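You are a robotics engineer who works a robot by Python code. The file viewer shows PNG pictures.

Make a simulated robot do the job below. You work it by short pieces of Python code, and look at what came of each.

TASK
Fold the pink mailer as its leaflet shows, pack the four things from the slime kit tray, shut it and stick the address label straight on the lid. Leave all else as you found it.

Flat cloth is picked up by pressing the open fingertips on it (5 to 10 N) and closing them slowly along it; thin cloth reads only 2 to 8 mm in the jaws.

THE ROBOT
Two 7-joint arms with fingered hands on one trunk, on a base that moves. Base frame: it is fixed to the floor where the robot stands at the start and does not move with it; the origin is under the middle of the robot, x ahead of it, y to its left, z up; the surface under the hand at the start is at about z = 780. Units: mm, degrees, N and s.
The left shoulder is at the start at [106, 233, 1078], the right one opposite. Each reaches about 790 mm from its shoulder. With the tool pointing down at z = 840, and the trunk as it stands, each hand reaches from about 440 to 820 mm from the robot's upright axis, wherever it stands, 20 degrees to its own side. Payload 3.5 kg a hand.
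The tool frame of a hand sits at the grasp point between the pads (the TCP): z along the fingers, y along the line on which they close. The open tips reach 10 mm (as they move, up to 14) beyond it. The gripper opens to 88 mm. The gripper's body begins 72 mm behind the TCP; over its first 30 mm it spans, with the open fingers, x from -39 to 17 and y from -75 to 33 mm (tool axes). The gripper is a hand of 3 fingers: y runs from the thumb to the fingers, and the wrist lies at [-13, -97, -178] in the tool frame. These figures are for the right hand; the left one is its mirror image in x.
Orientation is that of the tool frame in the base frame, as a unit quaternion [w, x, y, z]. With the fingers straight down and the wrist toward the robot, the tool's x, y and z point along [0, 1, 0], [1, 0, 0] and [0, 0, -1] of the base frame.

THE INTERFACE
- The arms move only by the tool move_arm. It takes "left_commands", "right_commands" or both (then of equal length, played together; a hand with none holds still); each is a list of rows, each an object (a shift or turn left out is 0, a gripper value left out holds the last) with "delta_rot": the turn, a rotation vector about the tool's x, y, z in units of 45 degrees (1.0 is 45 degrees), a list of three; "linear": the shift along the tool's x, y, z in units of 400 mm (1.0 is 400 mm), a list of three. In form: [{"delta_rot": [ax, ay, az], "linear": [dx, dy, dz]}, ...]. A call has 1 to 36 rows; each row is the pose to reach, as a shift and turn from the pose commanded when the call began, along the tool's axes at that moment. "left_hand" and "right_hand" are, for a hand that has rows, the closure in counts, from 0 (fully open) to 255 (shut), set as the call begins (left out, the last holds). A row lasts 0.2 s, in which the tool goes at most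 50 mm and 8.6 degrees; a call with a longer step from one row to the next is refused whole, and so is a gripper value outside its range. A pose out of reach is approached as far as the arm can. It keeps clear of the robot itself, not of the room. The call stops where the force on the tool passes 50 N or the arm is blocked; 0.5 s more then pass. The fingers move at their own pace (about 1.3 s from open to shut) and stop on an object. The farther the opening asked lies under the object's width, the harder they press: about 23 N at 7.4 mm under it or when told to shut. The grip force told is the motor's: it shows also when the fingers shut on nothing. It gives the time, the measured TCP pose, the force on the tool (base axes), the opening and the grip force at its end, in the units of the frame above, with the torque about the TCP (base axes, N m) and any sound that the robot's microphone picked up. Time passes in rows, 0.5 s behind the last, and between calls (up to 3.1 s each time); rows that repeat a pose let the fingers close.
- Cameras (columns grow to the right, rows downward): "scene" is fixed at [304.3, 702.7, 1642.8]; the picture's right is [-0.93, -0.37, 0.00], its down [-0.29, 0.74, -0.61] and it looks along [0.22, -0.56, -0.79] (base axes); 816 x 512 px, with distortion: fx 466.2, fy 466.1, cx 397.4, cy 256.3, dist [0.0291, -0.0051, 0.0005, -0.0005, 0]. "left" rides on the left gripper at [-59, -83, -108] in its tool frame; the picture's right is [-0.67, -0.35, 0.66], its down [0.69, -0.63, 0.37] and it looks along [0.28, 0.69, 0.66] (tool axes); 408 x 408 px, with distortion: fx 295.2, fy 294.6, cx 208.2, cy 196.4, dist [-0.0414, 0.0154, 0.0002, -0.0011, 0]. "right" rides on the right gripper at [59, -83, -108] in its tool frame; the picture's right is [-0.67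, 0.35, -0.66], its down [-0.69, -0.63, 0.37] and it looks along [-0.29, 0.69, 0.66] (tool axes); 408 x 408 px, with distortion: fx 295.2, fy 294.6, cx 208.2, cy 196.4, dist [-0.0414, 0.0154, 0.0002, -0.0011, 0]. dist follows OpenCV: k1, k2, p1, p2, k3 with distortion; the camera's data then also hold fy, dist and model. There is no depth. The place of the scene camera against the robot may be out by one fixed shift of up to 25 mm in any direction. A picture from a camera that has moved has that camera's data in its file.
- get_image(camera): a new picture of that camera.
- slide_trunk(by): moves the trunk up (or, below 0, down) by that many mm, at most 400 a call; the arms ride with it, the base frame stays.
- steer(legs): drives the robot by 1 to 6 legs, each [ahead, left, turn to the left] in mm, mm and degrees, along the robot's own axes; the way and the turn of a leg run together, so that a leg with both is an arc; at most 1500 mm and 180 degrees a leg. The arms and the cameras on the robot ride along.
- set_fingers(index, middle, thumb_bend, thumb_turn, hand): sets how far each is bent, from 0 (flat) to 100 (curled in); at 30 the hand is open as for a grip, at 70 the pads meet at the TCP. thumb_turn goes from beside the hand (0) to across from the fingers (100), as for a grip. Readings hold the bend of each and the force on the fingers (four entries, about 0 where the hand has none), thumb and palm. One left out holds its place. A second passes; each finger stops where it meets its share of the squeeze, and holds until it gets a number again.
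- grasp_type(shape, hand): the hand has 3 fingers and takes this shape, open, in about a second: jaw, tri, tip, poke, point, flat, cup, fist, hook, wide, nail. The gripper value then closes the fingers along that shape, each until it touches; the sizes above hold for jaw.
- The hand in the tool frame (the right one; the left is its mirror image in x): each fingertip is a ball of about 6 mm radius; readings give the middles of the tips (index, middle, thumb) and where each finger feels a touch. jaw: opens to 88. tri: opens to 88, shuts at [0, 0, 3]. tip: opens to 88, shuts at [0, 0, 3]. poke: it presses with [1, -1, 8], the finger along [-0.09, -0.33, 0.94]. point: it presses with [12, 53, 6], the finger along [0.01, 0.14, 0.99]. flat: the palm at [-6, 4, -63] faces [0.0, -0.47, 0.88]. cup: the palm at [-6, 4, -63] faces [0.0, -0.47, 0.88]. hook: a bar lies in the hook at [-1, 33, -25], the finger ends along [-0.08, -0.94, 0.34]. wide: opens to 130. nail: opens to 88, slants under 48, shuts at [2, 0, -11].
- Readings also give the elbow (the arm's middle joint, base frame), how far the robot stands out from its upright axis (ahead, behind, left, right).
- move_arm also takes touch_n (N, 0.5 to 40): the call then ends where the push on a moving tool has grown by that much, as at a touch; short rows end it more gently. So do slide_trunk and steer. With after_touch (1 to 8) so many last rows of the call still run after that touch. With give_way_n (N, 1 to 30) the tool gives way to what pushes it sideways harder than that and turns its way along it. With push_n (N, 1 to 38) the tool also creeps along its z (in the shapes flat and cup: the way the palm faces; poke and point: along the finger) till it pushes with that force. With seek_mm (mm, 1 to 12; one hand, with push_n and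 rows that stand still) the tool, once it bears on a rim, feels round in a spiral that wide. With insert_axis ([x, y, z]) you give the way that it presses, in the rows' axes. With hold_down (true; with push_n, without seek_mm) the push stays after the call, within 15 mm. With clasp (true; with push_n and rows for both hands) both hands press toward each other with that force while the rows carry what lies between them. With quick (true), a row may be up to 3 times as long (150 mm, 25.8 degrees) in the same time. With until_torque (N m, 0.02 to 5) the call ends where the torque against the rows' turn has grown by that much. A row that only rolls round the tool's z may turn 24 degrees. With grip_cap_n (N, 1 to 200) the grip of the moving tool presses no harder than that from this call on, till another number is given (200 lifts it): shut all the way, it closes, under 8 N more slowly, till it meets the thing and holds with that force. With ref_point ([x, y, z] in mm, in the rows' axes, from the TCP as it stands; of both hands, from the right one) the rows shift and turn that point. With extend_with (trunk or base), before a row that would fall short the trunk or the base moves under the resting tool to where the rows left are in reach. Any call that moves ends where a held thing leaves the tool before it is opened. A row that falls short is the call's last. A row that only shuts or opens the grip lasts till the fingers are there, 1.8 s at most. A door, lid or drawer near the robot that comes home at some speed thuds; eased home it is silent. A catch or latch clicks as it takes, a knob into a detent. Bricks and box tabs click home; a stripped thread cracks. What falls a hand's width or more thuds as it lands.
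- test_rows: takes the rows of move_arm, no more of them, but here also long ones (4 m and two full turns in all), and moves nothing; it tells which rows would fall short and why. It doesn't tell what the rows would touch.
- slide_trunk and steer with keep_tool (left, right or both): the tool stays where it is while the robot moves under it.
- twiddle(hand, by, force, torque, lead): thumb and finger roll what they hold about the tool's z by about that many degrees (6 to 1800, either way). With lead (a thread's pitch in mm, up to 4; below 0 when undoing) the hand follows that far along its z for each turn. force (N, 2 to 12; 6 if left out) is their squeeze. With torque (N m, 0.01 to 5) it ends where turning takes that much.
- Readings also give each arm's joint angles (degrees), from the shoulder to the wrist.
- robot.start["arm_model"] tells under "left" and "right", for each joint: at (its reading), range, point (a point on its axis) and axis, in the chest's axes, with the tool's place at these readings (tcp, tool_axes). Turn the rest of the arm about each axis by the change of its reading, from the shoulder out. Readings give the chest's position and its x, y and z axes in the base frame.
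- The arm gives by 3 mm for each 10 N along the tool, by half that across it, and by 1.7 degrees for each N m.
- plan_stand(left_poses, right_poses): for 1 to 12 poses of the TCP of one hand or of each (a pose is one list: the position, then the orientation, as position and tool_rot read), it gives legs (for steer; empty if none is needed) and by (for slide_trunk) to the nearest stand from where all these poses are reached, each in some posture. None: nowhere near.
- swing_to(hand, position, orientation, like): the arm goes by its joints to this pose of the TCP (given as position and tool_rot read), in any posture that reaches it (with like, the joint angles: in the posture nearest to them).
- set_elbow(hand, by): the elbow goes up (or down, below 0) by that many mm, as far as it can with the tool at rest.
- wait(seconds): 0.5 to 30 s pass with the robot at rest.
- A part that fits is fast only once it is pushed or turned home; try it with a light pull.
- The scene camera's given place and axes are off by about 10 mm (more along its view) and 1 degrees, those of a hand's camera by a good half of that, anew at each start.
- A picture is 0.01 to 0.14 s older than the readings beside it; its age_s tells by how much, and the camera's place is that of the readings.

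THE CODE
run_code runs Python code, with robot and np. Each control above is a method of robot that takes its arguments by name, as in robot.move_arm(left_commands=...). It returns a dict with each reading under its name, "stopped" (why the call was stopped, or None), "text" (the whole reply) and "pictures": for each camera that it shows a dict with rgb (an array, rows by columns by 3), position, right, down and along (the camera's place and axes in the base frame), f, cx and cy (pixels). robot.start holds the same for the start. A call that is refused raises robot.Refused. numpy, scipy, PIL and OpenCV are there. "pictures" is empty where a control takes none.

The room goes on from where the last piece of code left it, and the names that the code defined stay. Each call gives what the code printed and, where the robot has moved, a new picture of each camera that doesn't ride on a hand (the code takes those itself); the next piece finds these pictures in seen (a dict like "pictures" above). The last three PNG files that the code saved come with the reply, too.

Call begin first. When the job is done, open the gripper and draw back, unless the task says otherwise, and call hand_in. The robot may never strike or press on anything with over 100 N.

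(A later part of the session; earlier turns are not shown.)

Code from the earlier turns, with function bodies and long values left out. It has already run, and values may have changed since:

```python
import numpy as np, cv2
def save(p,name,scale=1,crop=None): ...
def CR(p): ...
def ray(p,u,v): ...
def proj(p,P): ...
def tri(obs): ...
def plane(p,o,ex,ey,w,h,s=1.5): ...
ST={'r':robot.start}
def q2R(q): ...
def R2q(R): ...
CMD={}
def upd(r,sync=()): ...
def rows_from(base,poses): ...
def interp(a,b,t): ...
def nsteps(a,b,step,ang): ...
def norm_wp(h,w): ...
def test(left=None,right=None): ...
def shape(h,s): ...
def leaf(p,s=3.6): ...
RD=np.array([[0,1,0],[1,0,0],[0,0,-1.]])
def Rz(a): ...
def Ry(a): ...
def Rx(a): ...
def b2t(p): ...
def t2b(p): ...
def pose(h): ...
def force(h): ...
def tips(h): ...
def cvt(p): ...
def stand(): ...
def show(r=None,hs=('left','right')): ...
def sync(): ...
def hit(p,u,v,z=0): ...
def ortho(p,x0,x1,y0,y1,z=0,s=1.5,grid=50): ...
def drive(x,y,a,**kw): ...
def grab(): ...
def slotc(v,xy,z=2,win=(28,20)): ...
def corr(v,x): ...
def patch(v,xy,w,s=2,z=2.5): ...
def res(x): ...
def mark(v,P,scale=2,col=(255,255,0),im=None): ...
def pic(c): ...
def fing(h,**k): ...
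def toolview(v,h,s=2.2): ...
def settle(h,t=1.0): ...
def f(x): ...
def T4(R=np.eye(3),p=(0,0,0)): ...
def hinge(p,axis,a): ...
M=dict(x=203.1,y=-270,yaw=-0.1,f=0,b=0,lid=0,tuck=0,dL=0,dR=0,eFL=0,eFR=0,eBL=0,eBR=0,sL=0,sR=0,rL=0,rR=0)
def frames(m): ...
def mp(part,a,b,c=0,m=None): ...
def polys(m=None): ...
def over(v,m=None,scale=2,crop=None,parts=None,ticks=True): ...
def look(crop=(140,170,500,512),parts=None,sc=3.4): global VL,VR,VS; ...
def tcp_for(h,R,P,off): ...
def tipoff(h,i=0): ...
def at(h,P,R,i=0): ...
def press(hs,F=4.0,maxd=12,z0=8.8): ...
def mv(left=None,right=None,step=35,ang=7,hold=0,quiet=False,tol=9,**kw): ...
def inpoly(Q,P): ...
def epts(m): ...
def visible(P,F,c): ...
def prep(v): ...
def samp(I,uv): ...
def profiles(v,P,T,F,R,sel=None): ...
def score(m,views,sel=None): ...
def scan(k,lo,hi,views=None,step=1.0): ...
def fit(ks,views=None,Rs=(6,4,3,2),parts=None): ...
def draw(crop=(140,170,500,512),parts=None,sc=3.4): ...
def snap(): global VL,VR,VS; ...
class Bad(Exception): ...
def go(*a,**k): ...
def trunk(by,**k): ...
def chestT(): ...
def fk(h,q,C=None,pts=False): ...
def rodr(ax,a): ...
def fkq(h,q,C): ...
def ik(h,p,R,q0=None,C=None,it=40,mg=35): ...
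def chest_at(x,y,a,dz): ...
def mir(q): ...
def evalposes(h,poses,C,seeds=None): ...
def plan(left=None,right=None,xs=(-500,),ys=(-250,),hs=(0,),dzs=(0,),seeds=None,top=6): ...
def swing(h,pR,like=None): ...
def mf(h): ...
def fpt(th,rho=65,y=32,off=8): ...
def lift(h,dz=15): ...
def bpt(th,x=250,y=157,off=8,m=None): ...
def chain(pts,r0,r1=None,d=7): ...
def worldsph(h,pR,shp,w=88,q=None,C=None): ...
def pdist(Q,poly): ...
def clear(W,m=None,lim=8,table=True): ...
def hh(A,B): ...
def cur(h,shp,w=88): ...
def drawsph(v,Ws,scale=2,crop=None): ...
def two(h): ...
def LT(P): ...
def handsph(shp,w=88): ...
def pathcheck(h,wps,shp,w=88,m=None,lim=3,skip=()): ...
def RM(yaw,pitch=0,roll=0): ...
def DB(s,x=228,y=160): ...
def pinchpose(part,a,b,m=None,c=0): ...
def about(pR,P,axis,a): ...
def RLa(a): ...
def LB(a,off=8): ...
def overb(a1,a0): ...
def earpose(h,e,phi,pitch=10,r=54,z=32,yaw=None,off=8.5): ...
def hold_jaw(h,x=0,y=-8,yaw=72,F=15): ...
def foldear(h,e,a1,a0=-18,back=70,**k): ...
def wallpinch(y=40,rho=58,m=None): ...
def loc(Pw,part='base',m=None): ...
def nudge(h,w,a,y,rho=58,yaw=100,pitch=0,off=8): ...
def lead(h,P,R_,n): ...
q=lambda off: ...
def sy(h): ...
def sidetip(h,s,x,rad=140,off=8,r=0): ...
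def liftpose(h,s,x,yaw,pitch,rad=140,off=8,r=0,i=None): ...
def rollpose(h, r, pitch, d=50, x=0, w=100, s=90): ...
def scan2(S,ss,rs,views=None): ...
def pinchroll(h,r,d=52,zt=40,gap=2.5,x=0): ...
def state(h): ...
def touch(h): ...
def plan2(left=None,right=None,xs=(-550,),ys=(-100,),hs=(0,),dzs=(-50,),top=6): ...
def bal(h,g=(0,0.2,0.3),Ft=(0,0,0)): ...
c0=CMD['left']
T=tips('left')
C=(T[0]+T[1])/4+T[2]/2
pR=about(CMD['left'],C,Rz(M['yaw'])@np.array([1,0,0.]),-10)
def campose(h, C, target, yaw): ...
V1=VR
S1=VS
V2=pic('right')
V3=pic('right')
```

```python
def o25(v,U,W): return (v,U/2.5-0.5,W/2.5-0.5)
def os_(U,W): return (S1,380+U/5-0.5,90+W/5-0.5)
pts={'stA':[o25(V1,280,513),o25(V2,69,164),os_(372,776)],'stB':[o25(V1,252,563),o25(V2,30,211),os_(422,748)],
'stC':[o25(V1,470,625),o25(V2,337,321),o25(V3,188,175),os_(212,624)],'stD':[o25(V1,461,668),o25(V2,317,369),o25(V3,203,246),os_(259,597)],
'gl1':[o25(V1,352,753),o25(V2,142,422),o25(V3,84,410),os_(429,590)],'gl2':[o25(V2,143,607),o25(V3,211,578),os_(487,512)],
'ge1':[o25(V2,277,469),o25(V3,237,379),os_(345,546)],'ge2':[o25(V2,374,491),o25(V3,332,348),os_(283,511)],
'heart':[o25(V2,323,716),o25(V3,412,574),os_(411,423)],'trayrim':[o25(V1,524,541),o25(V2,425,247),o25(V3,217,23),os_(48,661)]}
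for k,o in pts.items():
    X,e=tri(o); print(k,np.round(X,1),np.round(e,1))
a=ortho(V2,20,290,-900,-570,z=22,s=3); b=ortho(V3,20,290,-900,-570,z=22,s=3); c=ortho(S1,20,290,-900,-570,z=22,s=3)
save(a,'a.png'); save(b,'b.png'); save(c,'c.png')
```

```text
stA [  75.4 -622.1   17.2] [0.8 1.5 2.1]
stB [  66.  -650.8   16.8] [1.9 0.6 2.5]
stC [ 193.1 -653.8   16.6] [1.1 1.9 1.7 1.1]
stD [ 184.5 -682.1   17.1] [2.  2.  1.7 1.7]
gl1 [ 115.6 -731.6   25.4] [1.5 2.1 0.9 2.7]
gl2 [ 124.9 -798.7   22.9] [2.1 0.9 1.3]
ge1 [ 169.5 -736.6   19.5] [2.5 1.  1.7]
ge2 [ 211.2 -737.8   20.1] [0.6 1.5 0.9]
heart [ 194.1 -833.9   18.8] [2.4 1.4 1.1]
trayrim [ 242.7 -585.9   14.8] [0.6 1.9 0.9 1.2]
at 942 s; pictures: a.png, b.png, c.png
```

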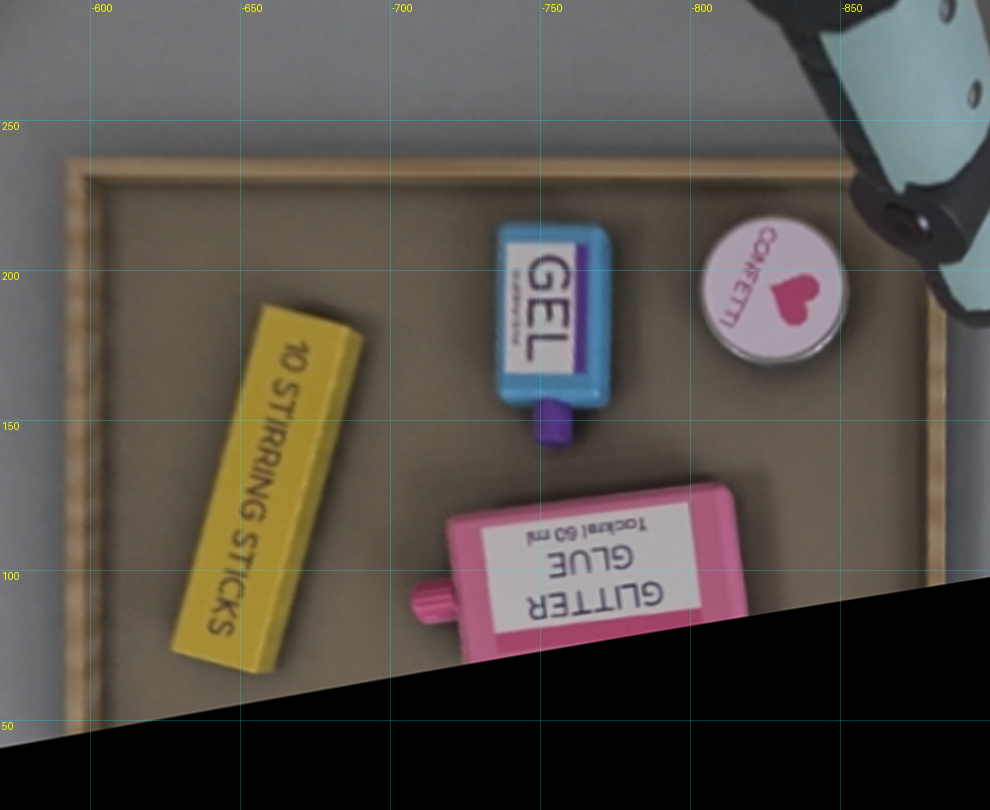

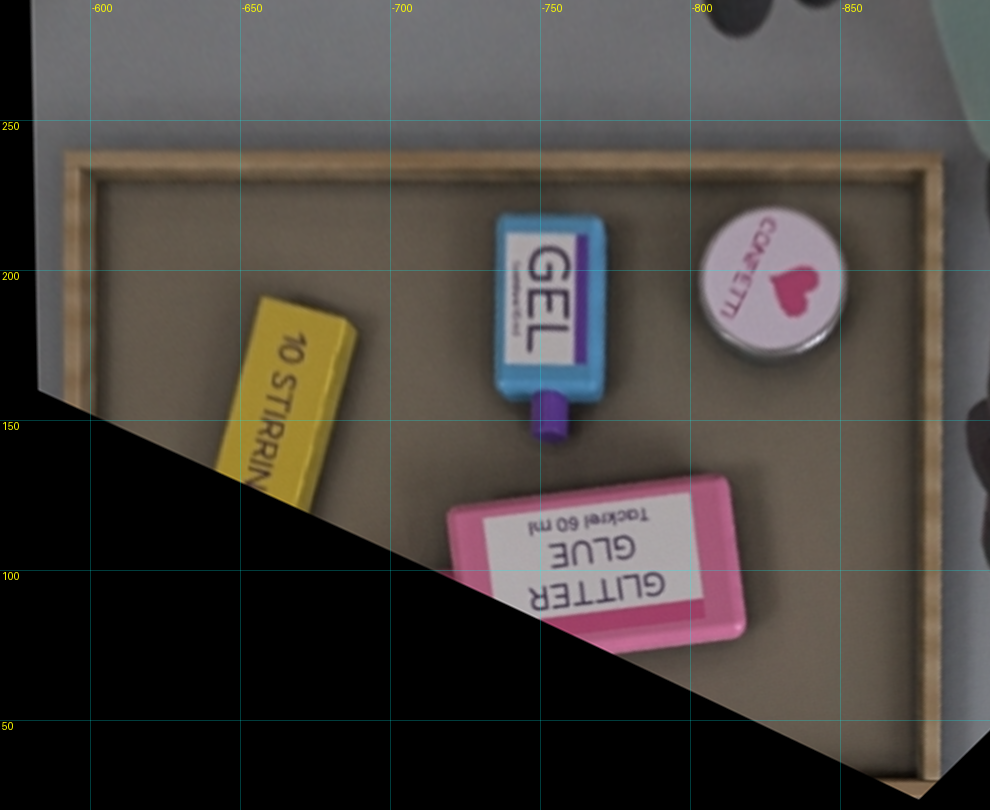

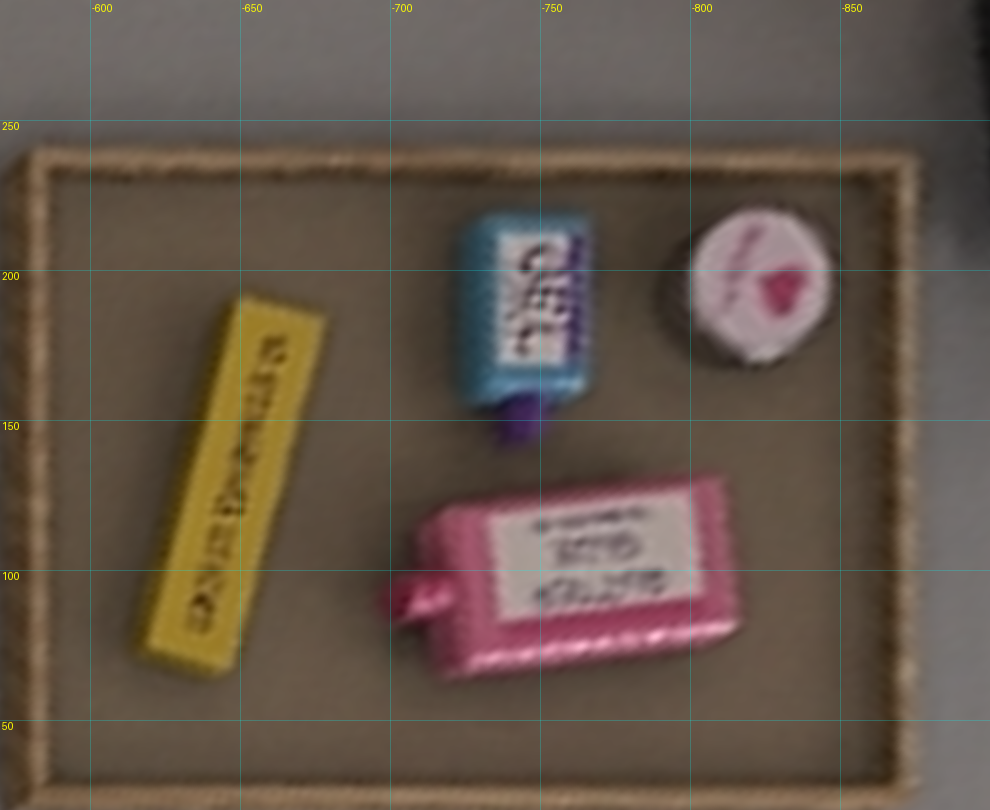

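```python
M.update(b=89,lid=-1)
def feas(yaw,pit,w,z=12,xs=range(-40,51,10),ys=range(-70,81,10)):
    print('yaw',yaw,'pit',pit,'w',w,'  y:',' '.join('%3d'%y for y in ys))
    for x in xs:
        row=[]
        for y in ys:
            pR=(mp('base',x,y,z-1.8),RM(yaw,pit)); W=worldsph('right',pR,'jaw',w)
            row.append(min([30]+[c[2] for c in clear(W,M,30,table=False) if c[1]!='base']))
        print('  x',('%4d'%x).ljust(19),' '.join('%3d'%v for v in row))
feas(85,0,45,xs=(-30,-10,10,30)); feas(75,0,60,xs=(-30,-10,10,30)); feas(80,12,55,xs=(-30,-10,10,30,40)); feas(85,-10,45,xs=(-10,10)); feas(0,0,66,xs=(-20,-10,0,10,20,30))
```

```text
yaw 85 pit 0 w 45   y: -70 -60 -50 -40 -30 -20 -10   0  10  20  30  40  50  60  70  80
  x  -30                  6  16  24  22  22  24  29  29  30  30  29  27  17   7  -3  -9
  x  -10                  6  16  24  22  22  24  26  26  26  26  26  26  17   7  -3  -9
  x   10                  6  16  19  19  19  19  19  19  19  19  19  19  17   7  -3  -9
  x   30                 -1  -1  -1  -1  -1  -1  -1  -1  -1  -1  -1  -1  -1  -1  -3  -9
yaw 75 pit 0 w 60   y: -70 -60 -50 -40 -30 -20 -10   0  10  20  30  40  50  60  70  80
  x  -30                  0  10  20  22  22  24  27  27  27  27  27  24  14   4  -6  -9
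  x  -10                  0  10  20  22  22  24  28  28  28  28  28  24  14   4  -6  -9
  x   10                  0  10  20  22  22  24  27  27  27  27  27  24  14   4  -6  -9
  x   30                  0  10  13  13  13  13  13  13  13  13  13  13  13   4  -6  -9
yaw 80 pit 12 w 55   y: -70 -60 -50 -40 -30 -20 -10   0  10  20  30  40  50  60  70  80
  x  -30                  2  12  22  30  30  30  30  30  30  30  30  20  10   0 -10 -11
  x  -10                  2  12  22  30  30  30  30  30  30  30  30  20  10   0 -10 -11
  x   10                  2  12  21  21  21  21  21  21  21  21  21  20  10   0 -10 -11
  x   30                  1   1   1   1   1   1   1   1   1   1   1   1   1   0 -10 -11
  x   40                 -9  -9  -9  -9  -9  -9  -9  -9  -9  -9  -9  -9  -9  -9 -10 -11
yaw 85 pit -10 w 45   y: -70 -60 -50 -40 -30 -20 -10   0  10  20  30  40  50  60  70  80
  x  -10                 -1   9  12  13   8   7   8   9   9   9   9   9   9   9   2  -8
  x   10                 -1   9  12  13   8   7   8  10  14  14  14  14  14  12   2  -8
yaw 0 pit 0 w 66   y: -70 -60 -50 -40 -30 -20 -10   0  10  20  30  40  50  60  70  80
  x  -20                 11  11  11  11  11  11  11  11  11  11  11  11  11  11  11  11
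  x  -10                 18  21  21  21  21  21  21  21  21  21  21  21  21  21  21  12
  x    0                 18  23  23  23  23  23  23  23  23  23  23  23  23  23  22  12
  x   10                 18  18  18  18  18  18  18  18  18  18  18  18  18  18  18  12
  x   20                  8   8   8   8   8   8   8   8   8   8   8   8   8   8   8   8
  x   30                 -2  -2  -2  -2  -2  -2  -2  -2  -2  -2  -2  -2  -2  -2  -2  -2
at 942 s; pictures: none, as the robot has not moved
```

```python
print('disp',hit(S1,442,144.5,0),hit(S1,476,158,0))
sy('right'); sy('left')
go(left=(np.array([-110,-10,200.]),None),step=35,hold=1)
def RW(yaw,pitch=0,roll=0): return Rz(yaw)@Ry(pitch)@Rx(roll)@RD
def gv(w): return int(np.clip((88-w)/0.34,0,255))
Rp=RW(58,0,-12); Pp=np.array([195.5,-826.5,15.])
Rq=RM(78,0,-12)
for x in (40,44,47):
    pR=(mp('base',x,4,12),Rq); print(x,clear(worldsph('right',pR,'jaw',58),M,10,table=False))
wp=[(Pp+[0,0,90],Rp),(Pp,Rp),(Pp+[0,0,130],Rp),(mp('base',-10,-150,150),Rq),(mp('base',20,4,130),Rq),(mp('base',45,4,100),Rq),(mp('base',45,4,12),Rq)]
pathcheck('right',wp,'jaw',w=58); test(right=wp)
```

```text
disp [ 317.6 -920.9   -0. ] [ 209.4 -931.8    0. ]
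40 [('idx', 'base', 2), ('mid', 'base', 3), ('thumb', 'base', 3)]
44 [('idx', 'base', 2), ('mid', 'base', 3), ('mid', 'b', 9), ('thumb', 'base', 3)]
47 [('idx', 'base', 2), ('mid', 'base', 3), ('mid', 'b', 6), ('thumb', 'base', 3)]
path right margin 30 {('idx', 'base'): 2, ('thumb', 'base'): 3}
every row is in reach
right fingertips at the last pose, as now bent (base frame): [[596.0, 417.0, 791.0], [609.0, 411.0, 793.0], [554.0, 327.0, 794.0]]
at 949 s; pictures: scene
```

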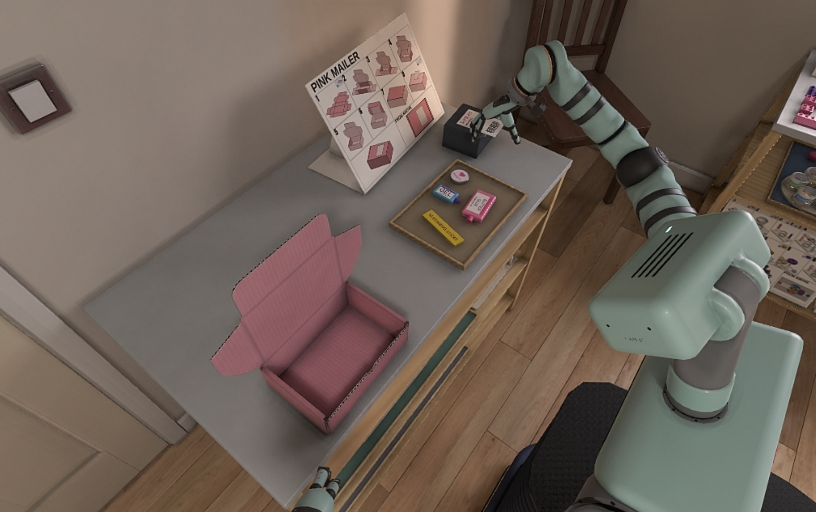

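```python
go(right=[(Pp+[0,0,110],Rp),(Pp+[0,0,28],Rp)],right_hand=gv(62),step=25,hold=3)
print(CMD['right'][0]-pose('right')[0]); print(tips('right'))
snap()
circ=np.array([[195.5+24*np.cos(a),-826.5+24*np.sin(a),19] for a in np.linspace(0,6.28,16)])
save(mark(VR,circ,scale=3),'a.png'); save(VS['rgb'],'b.png',5,(400,90,560,240))
```

```text
[ 1.5 -0.7  1. ]
[[ 210.2 -792.4   37.9]
 [ 220.9 -799.5   41.3]
 [ 174.  -856.7   39.3]]
at 954 s; pictures: scene, a.png, b.png
```

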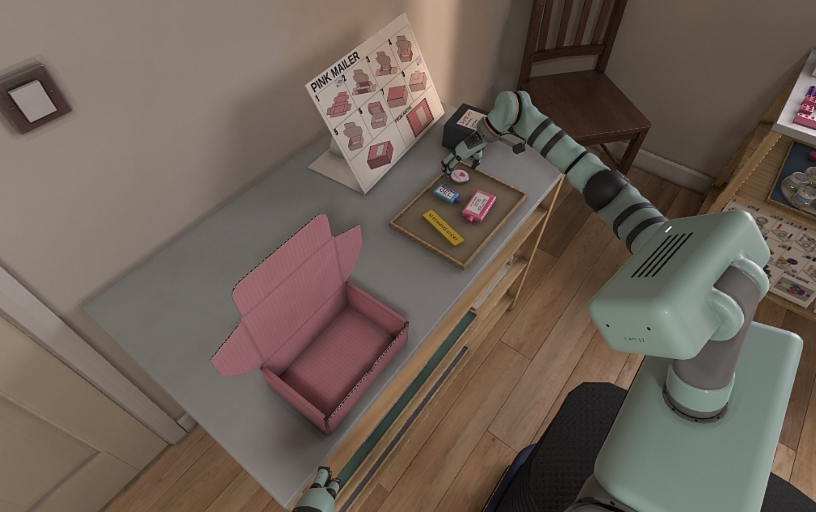

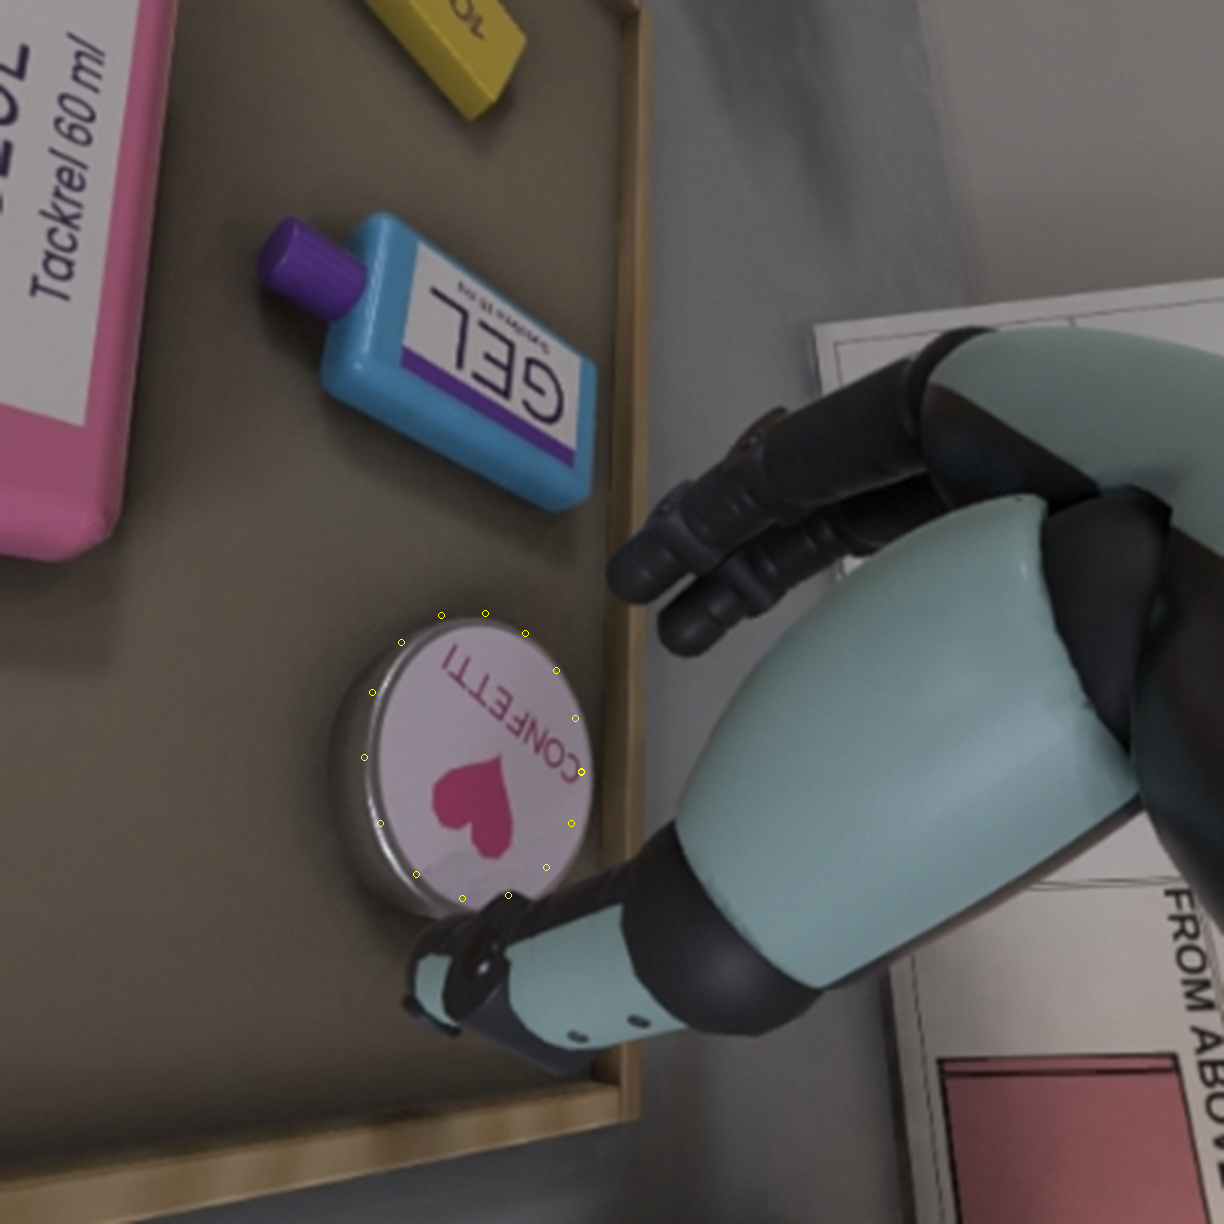

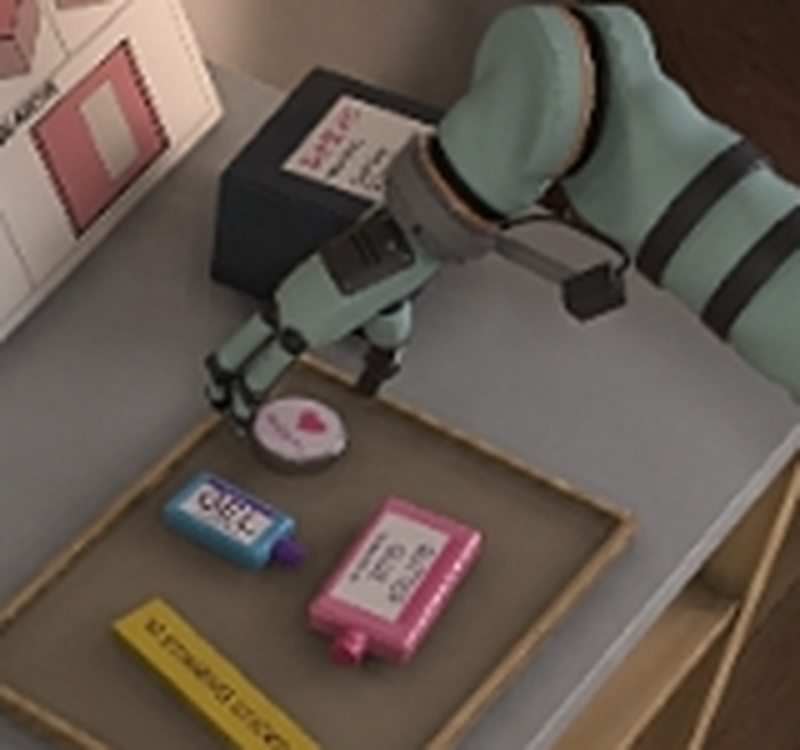

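```python
def down_touch(h,zmin,n=1.5,step=3):
    c=CMD[h]; dz=tips(h)[:,2].min()-zmin
    r=mv(**{h:(c[0]-[0,0,dz],None)},step=step,hold=2,touch_n=n,quiet=None); 
    print('down',r['stopped'],np.round(tips(h)[:,2],1),np.round(mf(h),1),ST['r'][h+'_finger forces']); return r
def grip(h,cap=10):
    r=mv(**{h:(CMD[h][0],None),h+'_hand':255},grip_cap_n=cap,hold=6,quiet=None)
    print('grip',r['stopped'],r[h+'_gripper_width'],r[h+'_gripper_force'],r[h+'_finger forces'],np.round(tips(h),1).tolist(),np.round(mf(h),1))
go(right=(CMD['right'][0]+[2,-2,-12],None),step=8,hold=1)
down_touch('right',8.5)
```

```text
t 958.8 stopped: stopped in row 7 (right hand): the force on the tool changed by as much as was asked; the commanded pose now lies on the row's line, as far along as the tool got ["right joints allow a turn about the tool's z of: [60.0, -10.0]", "stopped in row 7 (right hand): the force on the tool changed by as much as was asked; the commanded pose now lies on the row's line, as far along as the tool got"]
  right [ 197.3 -827.3   18.9] F [ 0.3 -0.   0.4] w 60.3 ff [0.1, 0.0, 0.0, 0.0, 0.1, 0.1] j [75, 57, -19, 42, -122, 91, 80]
down stopped in row 7 (right hand): the force on the tool changed by as much as was asked; the commanded pose now lies on the row's line, as far along as the tool got [14.8 18.2 16.2] [ 0.3 -0.   0.4] [0.1, 0.0, 0.0, 0.0, 0.1, 0.1]
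at 959 s; pictures: scene
```

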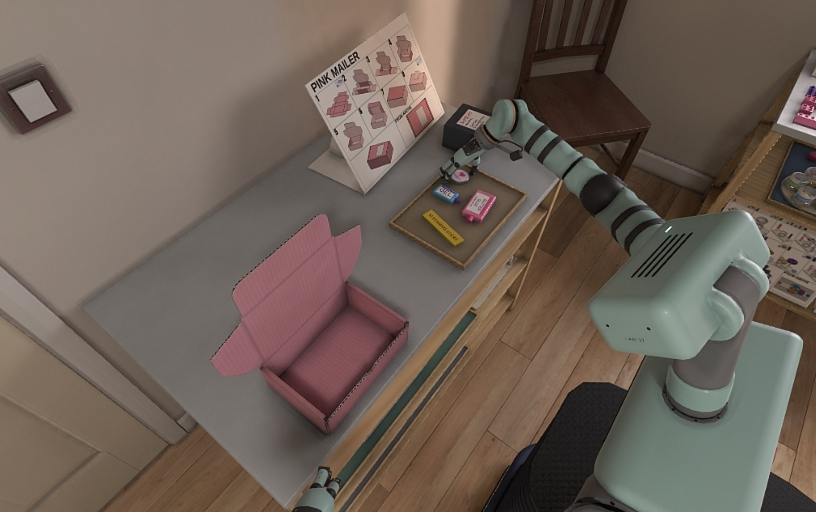

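```python
def stepdown(h,zmin=8,s=1.5,thr=0.6):
    for i in range(14):
        if tips(h)[:,2].min()<zmin or max(ST['r'][h+'_finger forces'])>thr: break
        mv(**{h:(CMD[h][0]-[0,0,s],None)},hold=1,quiet=None)
        print(np.round(tips(h)[:,2],1),ST['r'][h+'_finger forces'],np.round(mf(h),1))
stepdown('right')
```

```text
[14.2 17.5 15.5] [2.2, 0.0, 0.0, 0.0, 0.0, 0.0] [1.1 0.1 1.8]
at 962 s; pictures: scene
```

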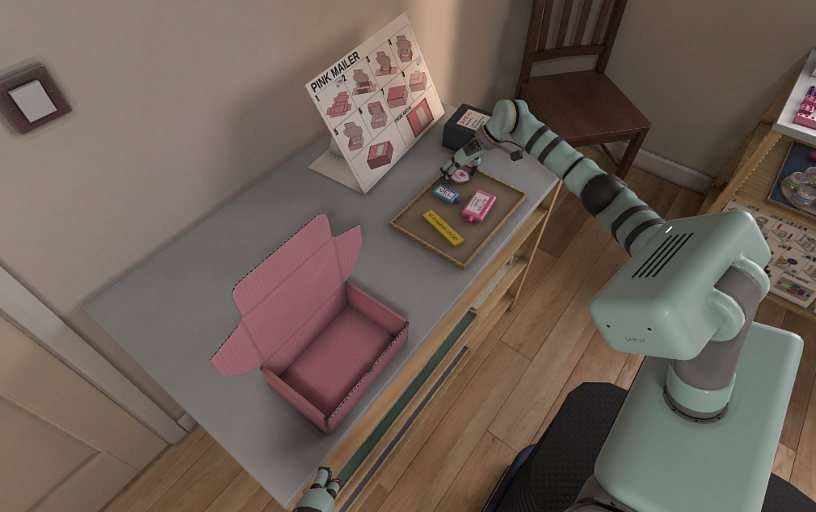

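```python
p_,R_=pose('right'); print(p_+R_@np.array(ST['r']['right_touch'][0]),tips('right')[0])
Rp=RW(58,-1.5,-3); sy('right')
go(right=(CMD['right'][0]+[0,0,1.0],Rp),ang=3,hold=1); print(tips('right'))
stepdown('right',zmin=12,s=1.0)
go(right=(CMD['right'][0]+[0,0,1.2],None),hold=1)
grip('right',10)
go(right=(CMD['right'][0]+[0,0,35],None),step=8,hold=2); state('right')
snap(); save(VR['rgb'],'a.png',2.5)
```

```text
[ 212.6 -791.2    7.2] [ 212.5 -794.9   14.2]
[[ 211.  -795.1   16. ]
 [ 222.5 -801.7   17.4]
 [ 176.4 -860.6   15.5]]
[15.6 16.9 15. ] [0.0, 0.0, 0.0, 0.0, 1.5, 0.0] [ 1.2 -0.5  1.8]
grip None 42.7 9.2 [6.3, 3.6, 0.0, 0.0, 9.9, 0.0] [[206.8, -802.4, 16.1], [217.5, -810.8, 18.1], [181.6, -851.7, 17.0]] [-0.1 -0.2  0.1]
  tips [[101.5, -560.5, 47.9], [112.0, -569.0, 49.9], [75.5, -609.4, 48.7]] ff [6.4, 3.6, 0.0, 0.1, 9.6, 0.0] F [-0.2  0.1 -0.5] w 42.6 []
at 971 s; pictures: scene, a.png
```

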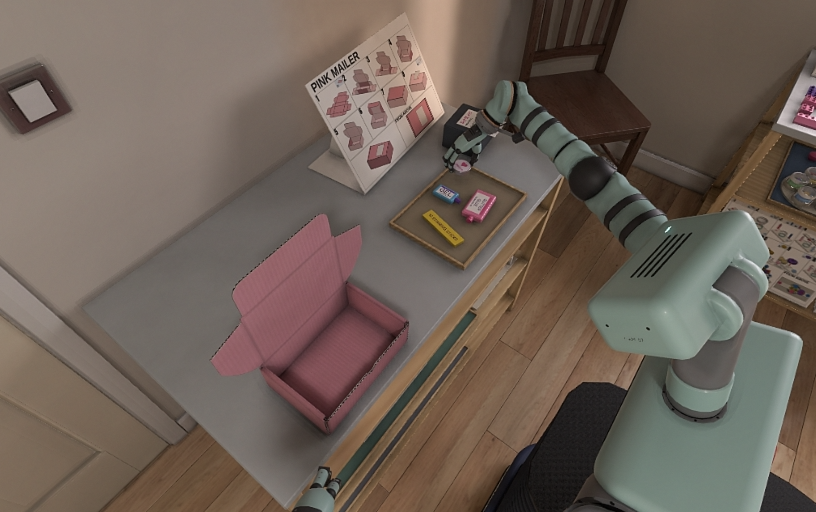

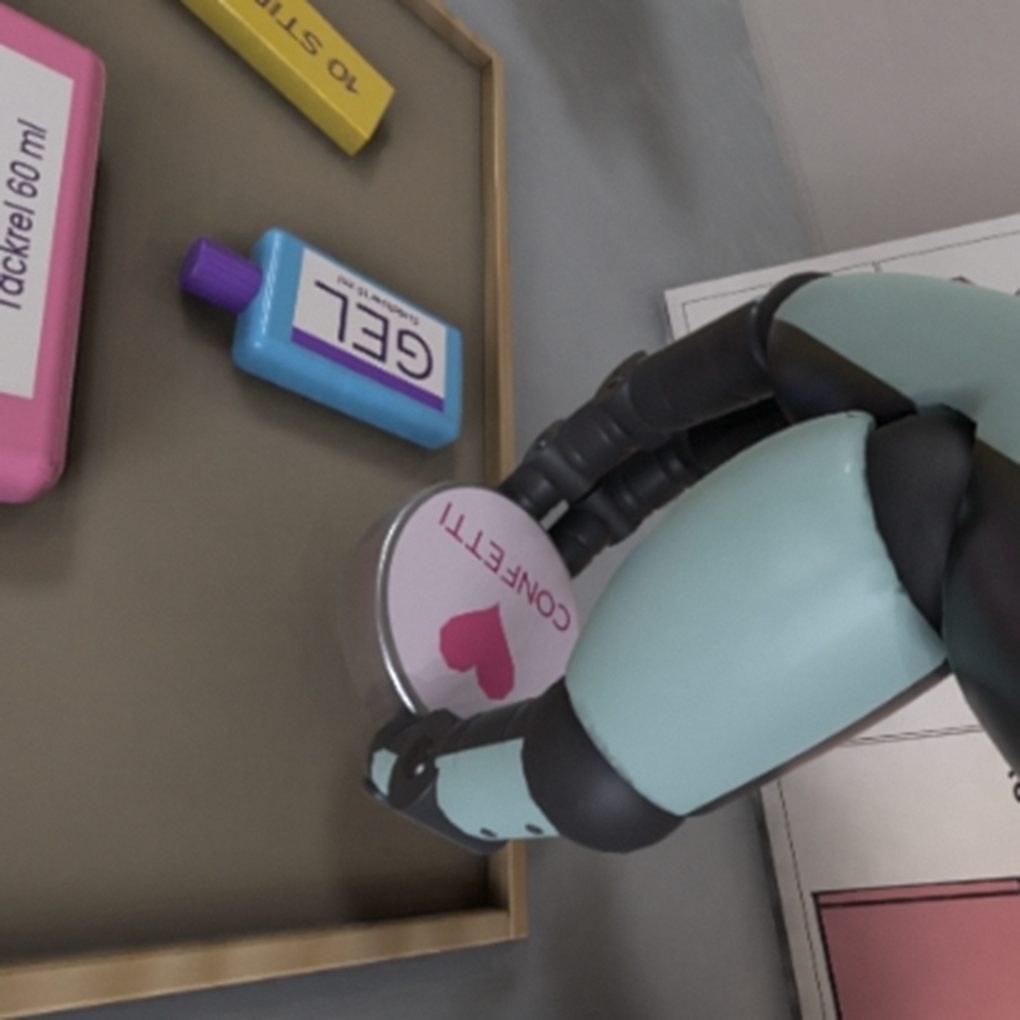

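```python
def lower(h,zmin,thr=1.2,s=1.5):
    f0=mf(h)[2]
    for i in range(16):
        mv(**{h:(CMD[h][0]-[0,0,s],None)},hold=2,quiet=None)
        print(' z',round(pose(h)[0][2],1),np.round(mf(h),1))
        if mf(h)[2]-f0>thr or pose(h)[0][2]<zmin: break
Rq=RM(76,-1.5,-9)
c=CMD['right']
wp=[(c[0]+[-20,0,90],c[1]),(mp('base',-25,-200,150),Rq),(mp('base',-10,4,135),Rq),(mp('base',42,4,100),Rq),(mp('base',44,4,24),Rq)]
w=pathcheck('right',wp,'jaw',w=55); assert not w
go(right=wp,step=30,hold=3); print(CMD['right'][0]-pose('right')[0])
lower('right',12)
snap(); draw(crop=(170,150,530,492))
```

```text
path right margin 11 {}
[ 3.2 -2.6 11.5]
 z 14.3 [-0.  -1.6 18.9]
at 982 s; pictures: scene, a.png, b.png
```

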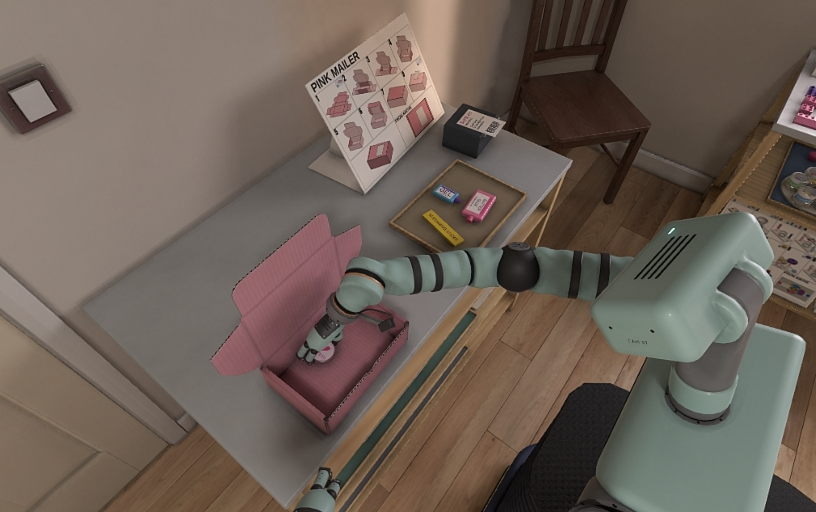

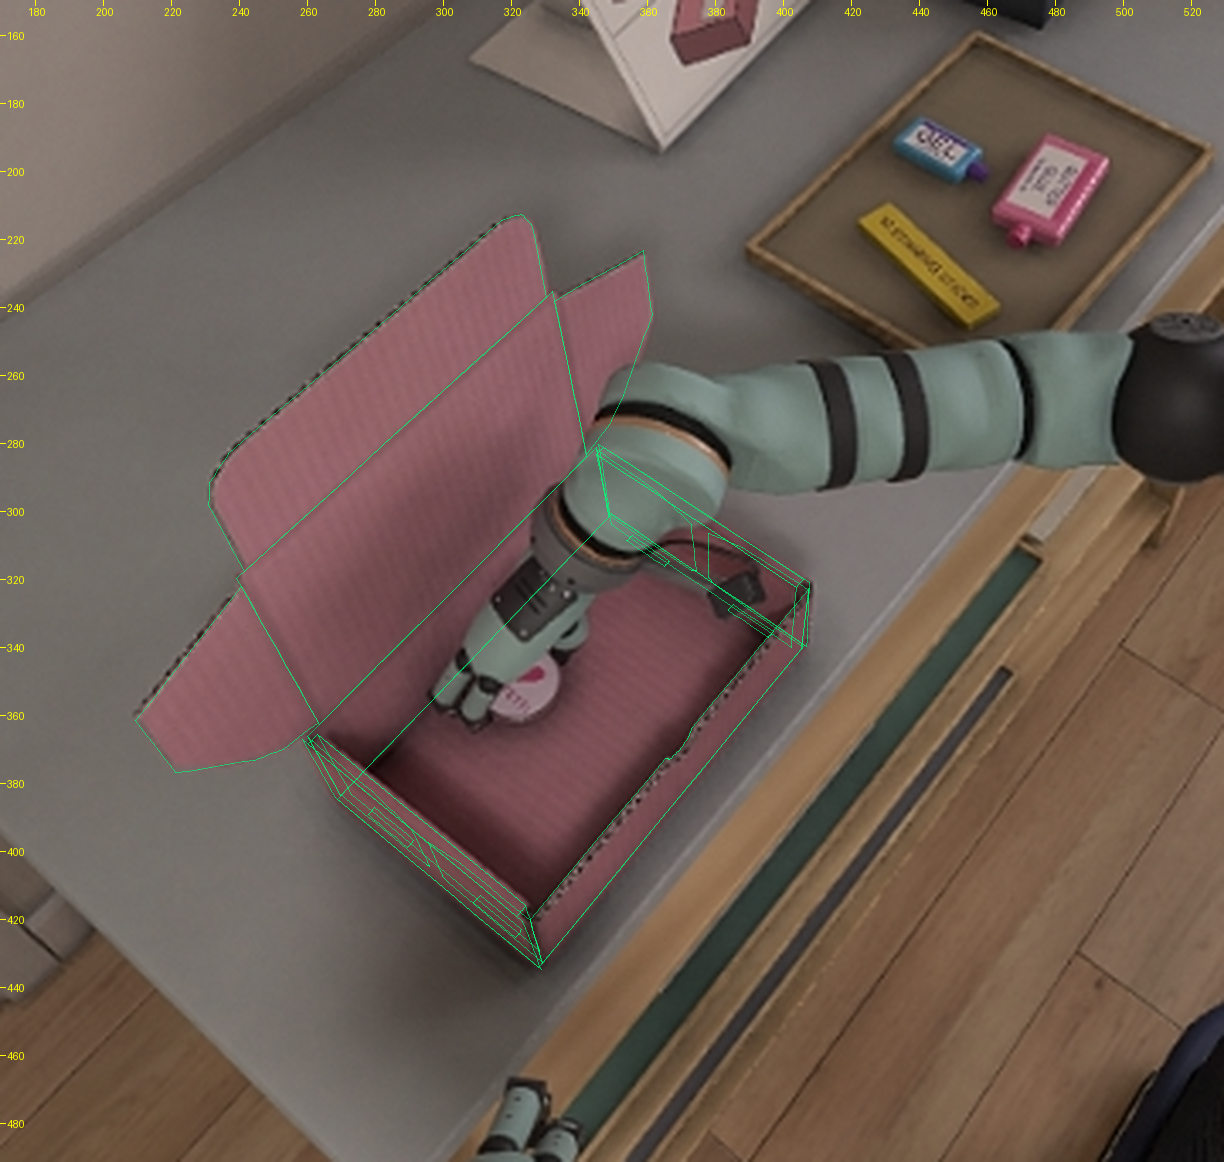

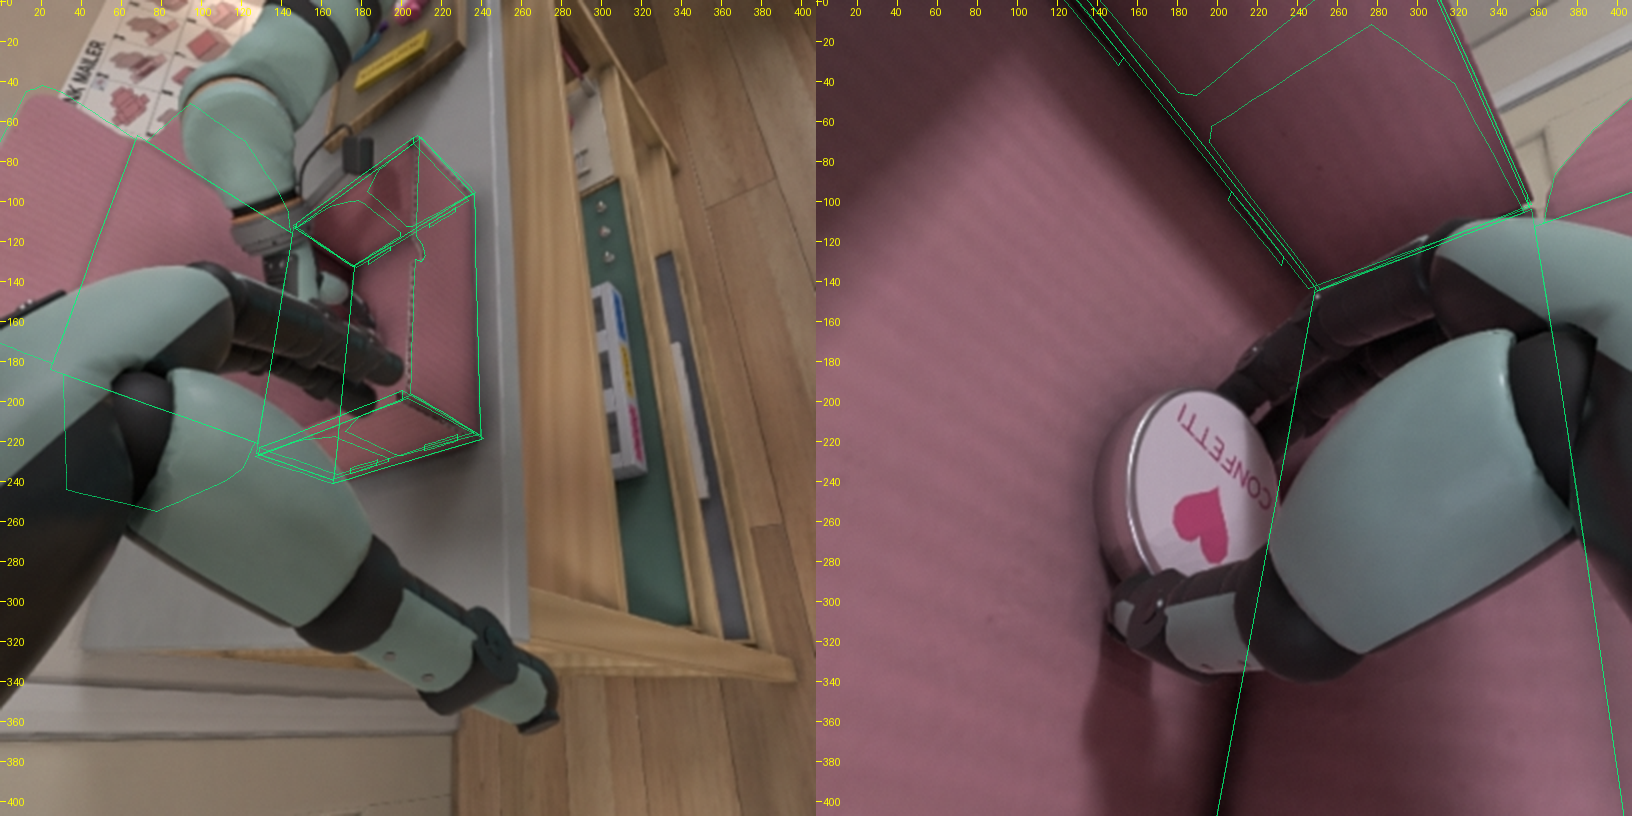

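```python
mv(right=(CMD['right'][0]+[0,0,5.5],None),step=3,hold=2,quiet=None); print(mf('right'),pose('right')[0]); sy('right')
def release(h,w):
    r=mv(**{h:(CMD[h][0],None),h+'_hand':gv(w)},hold=4,quiet=None); print('rel',r[h+'_gripper_width'],r[h+'_finger forces'],np.round(mf(h),1)); sy(h)
release('right',56)
c=CMD['right']
go(right=[(c[0]+[-4,0,25],None),(c[0]+[-30,0,110],None)],step=20,hold=2)
def far(h,wps,**k):
    # long move in free air, then re-sync and correct the last pose
    r=mv(**{h:wps},hold=2,tol=30,quiet=None,**k); assert not r['bad']
    tgt=norm_wp(h,wps)[-1]; e=tgt[0]-pose(h)[0]; sy(h)
    if np.linalg.norm(e)>2: go(**{h:tgt},step=20,hold=2)
    print('far err',np.round(e,1),'->',np.round(tgt[0]-pose(h)[0],1))
snap(); save(VR['rgb'],'a.png',2.5)
Pp=np.array([187.5,-752.5,19.5]); Rp=RW(88,-1.5,0)
far('right',[(mp('base',-25,-200,160),RW(80,-1.5,0)),(Pp+[-10,0,110],Rp)],right_hand=gv(52))
go(right=(Pp+[0,0,28],Rp),step=20,hold=2); print(tips('right'))
snap()
def rect(c,a,L,W,z): return np.array([np.r_[np.array(c)+Rz(a)[:2,:2]@[sx*L/2,sy_*W/2],z] for sx,sy_ in ((1,1),(1,-1),(-1,-1),(-1,1))])
save(mark(VR,rect((187.5,-752.5),-1,61,36,21),scale=3),'b.png')
```

```text
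! right off target by 16.9 mm 2.1 deg
t 984.7 stopped: None ["right joints allow a turn about the tool's z of: [30.0, -10.0]"]
  right [ 137.1 -236.3   13.5] F [-1.8 -1.3  6.5] w 42.1 ff [12.0, 3.3, 0.1, 0.0, 10.8, 0.1] j [98, 7, -49, 46, -131, 70, 131]
[-1.9 -1.5  7.1] [ 137.1 -236.3   13.5]
rel 55.1 [0.0, 0.0, 0.0, 0.1, 0.1, 0.0] [-0.1 -0.1  0.1]
t 995.2 stopped: None ['right hand out of reach, approached as far as the arm can: row 17 (row 17: the arm is stretched; short by 31.0 mm and 1.0 degrees)', "right joints allow a turn about the tool's z of: [0.0, 0.0]"]
  right [ 167.2 -725.5  130.7] F [ 0.5  0.  -0.9] w 51.2 ff [0.0, 0.0, 0.0, 0.0, 0.2, 0.1] j [107, 49, -56, 13, -115, 130, 41]
Traceback (most recent call last):
  File "code140", line 16, in <module>
    far('right',[(mp('base',-25,-200,160),RW(80,-1.5,0)),(Pp+[-10,0,110],Rp)],right_hand=gv(52))
    ~~~^^^^^^^^^^^^^^^^^^^^^^^^^^^^^^^^^^^^^^^^^^^^^^^^^^^^^^^^^^^^^^^^^^^^^^^^^^^^^^^^^^^^^^^^^
  File "code140", line 10, in far
    r=mv(**{h:wps},hold=2,tol=30,quiet=None,**k); assert not r['bad']
                                                         ^^^^^^^^^^^^
AssertionError
at 995 s; pictures: scene, a.png
```

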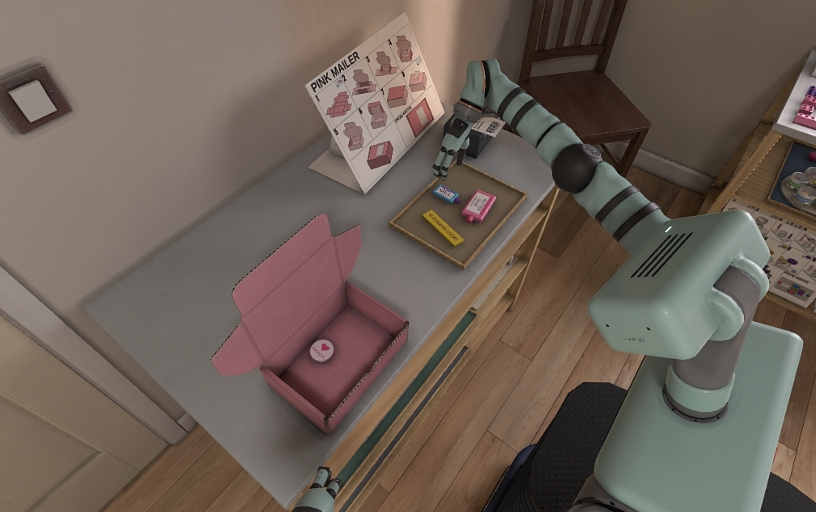

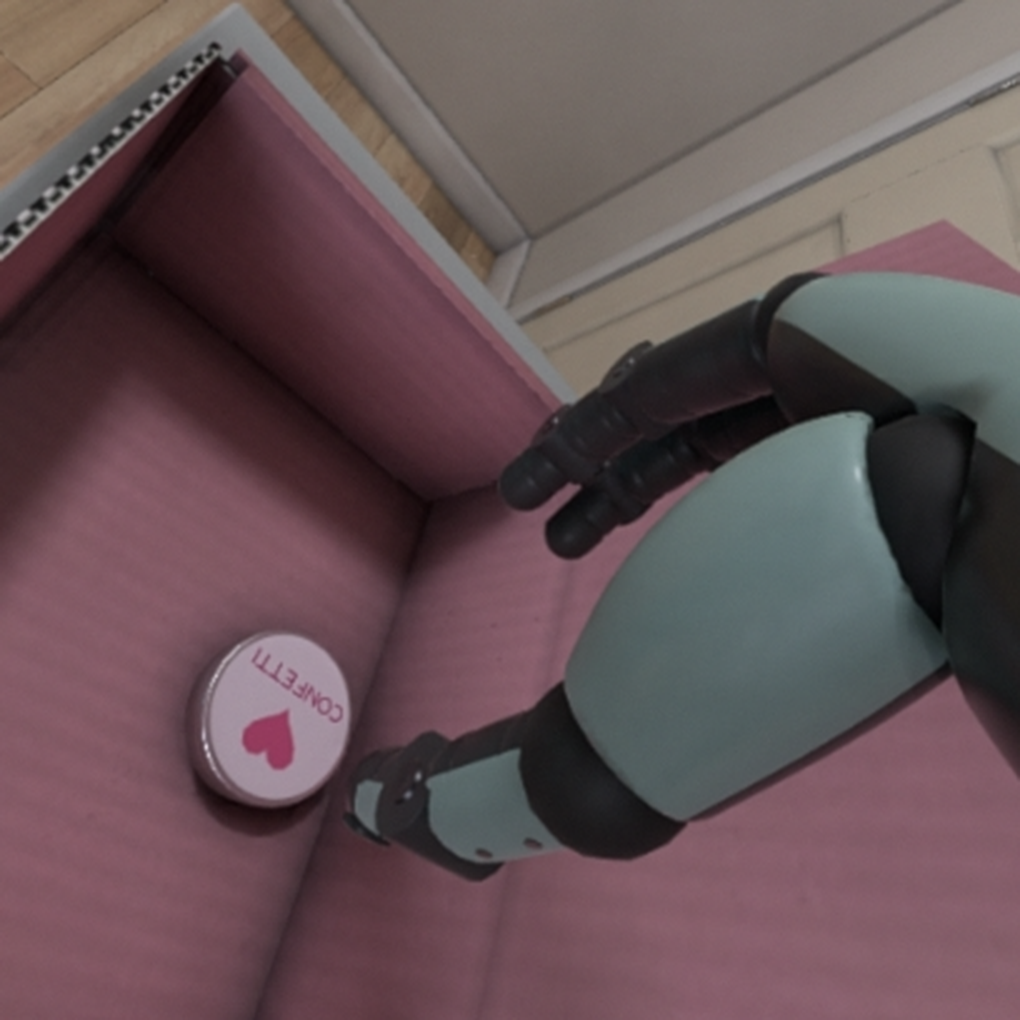

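```python
snap(); fit('x y yaw'); print('tin',loc(hit(VS,321.5,349.5,17)))
picks={'gel':(np.array([187.5,-752.5,19.5]),RW(88,-1.5,0)),'glue':(np.array([99,-768,20.5]),RW(7.5,-1.5,0)),'sticks':(np.array([129.8,-652.2,18]),RW(75,-1.5,0))}
places={'gel':(mp('base',-12,6,13),RM(88,-1.5,0)),'glue':(mp('base',8,-57,14),RM(86,-1.5,0)),'sticks':(mp('base',5,57,12),RM(88,-1.5,0))}
def up(pR,d): return (pR[0]+[0,0,d],pR[1])
for k in picks:
    print(k); o=plan2(None,[up(picks[k],110),picks[k],up(picks[k],110),up(places[k],120),places[k]],xs=(-510,-480,-450),ys=(-400,-470,-540),hs=(-10,0,10),dzs=(-50,),top=4)
print(hit(VS,520,455,-780),hit(VS,530,450,-500),hit(VS,580,383,-500))
```

```text
fit {'x': (95.9, 0.1), 'y': (-243.6, 0.2), 'yaw': (1.0, 0.1)} n 1211 med 0.22
tin [40.3  7.5 15.2]
gel
35 (-480, -470, 10, -50) {'right': (35, [81, 72, -38, 55, -105, 118, 69], [89, 14, -48, 61, -127, 78, 133])}
32 (-450, -470, 10, -50) {'right': (32, [72, 77, -32, 67, -101, 114, 76], [86, 15, -48, 70, -132, 80, 140])}
32 (-450, -400, 10, -50) {'right': (32, [75, 80, -38, 55, -101, 122, 59], [79, 26, -45, 85, -132, 84, 140])}
26 (-450, -540, 10, -50) {'right': (26, [74, 71, -30, 75, -103, 109, 89], [99, 5, -60, 47, -114, 67, 139])}
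glue
9 (-510, -400, 10, -50) {'right': (9, [30, 73, 20, 103, -147, 106, 163], [78, 29, -36, 73, -130, 89, 122])}
8 (-480, -400, 10, -50) {'right': (8, [24, 72, 27, 110, -148, 109, 163], [76, 31, -38, 82, -130, 88, 129])}
7 (-450, -400, 10, -50) {'right': (7, [18, 70, 34, 116, -148, 112, 162], [74, 34, -40, 91, -131, 87, 136])}
6 (-450, -400, 0, -50) {'right': (6, [43, 68, 8, 111, -151, 111, 165], [82, 19, -44, 76, -130, 87, 128])}
sticks
39 (-480, -400, 10, -50) {'right': (39, [59, 80, -19, 87, -99, 99, 105], [89, 17, -48, 60, -124, 78, 131])}
33 (-450, -400, 10, -50) {'right': (33, [50, 84, -12, 95, -95, 95, 109], [87, 19, -50, 70, -127, 78, 138])}
28 (-450, -400, 0, -50) {'right': (28, [72, 67, -27, 87, -106, 102, 107], [100, 5, -63, 49, -107, 68, 130])}
28 (-450, -470, 10, -50) {'right': (28, [59, 76, -17, 100, -104, 95, 121], [97, 7, -55, 48, -118, 70, 135])}
[-303.3 -586.5 -780. ] [-308.2 -516.2 -500. ] [-334.5 -784.8 -500. ]
at 998 s; pictures: none, as the robot has not moved
```

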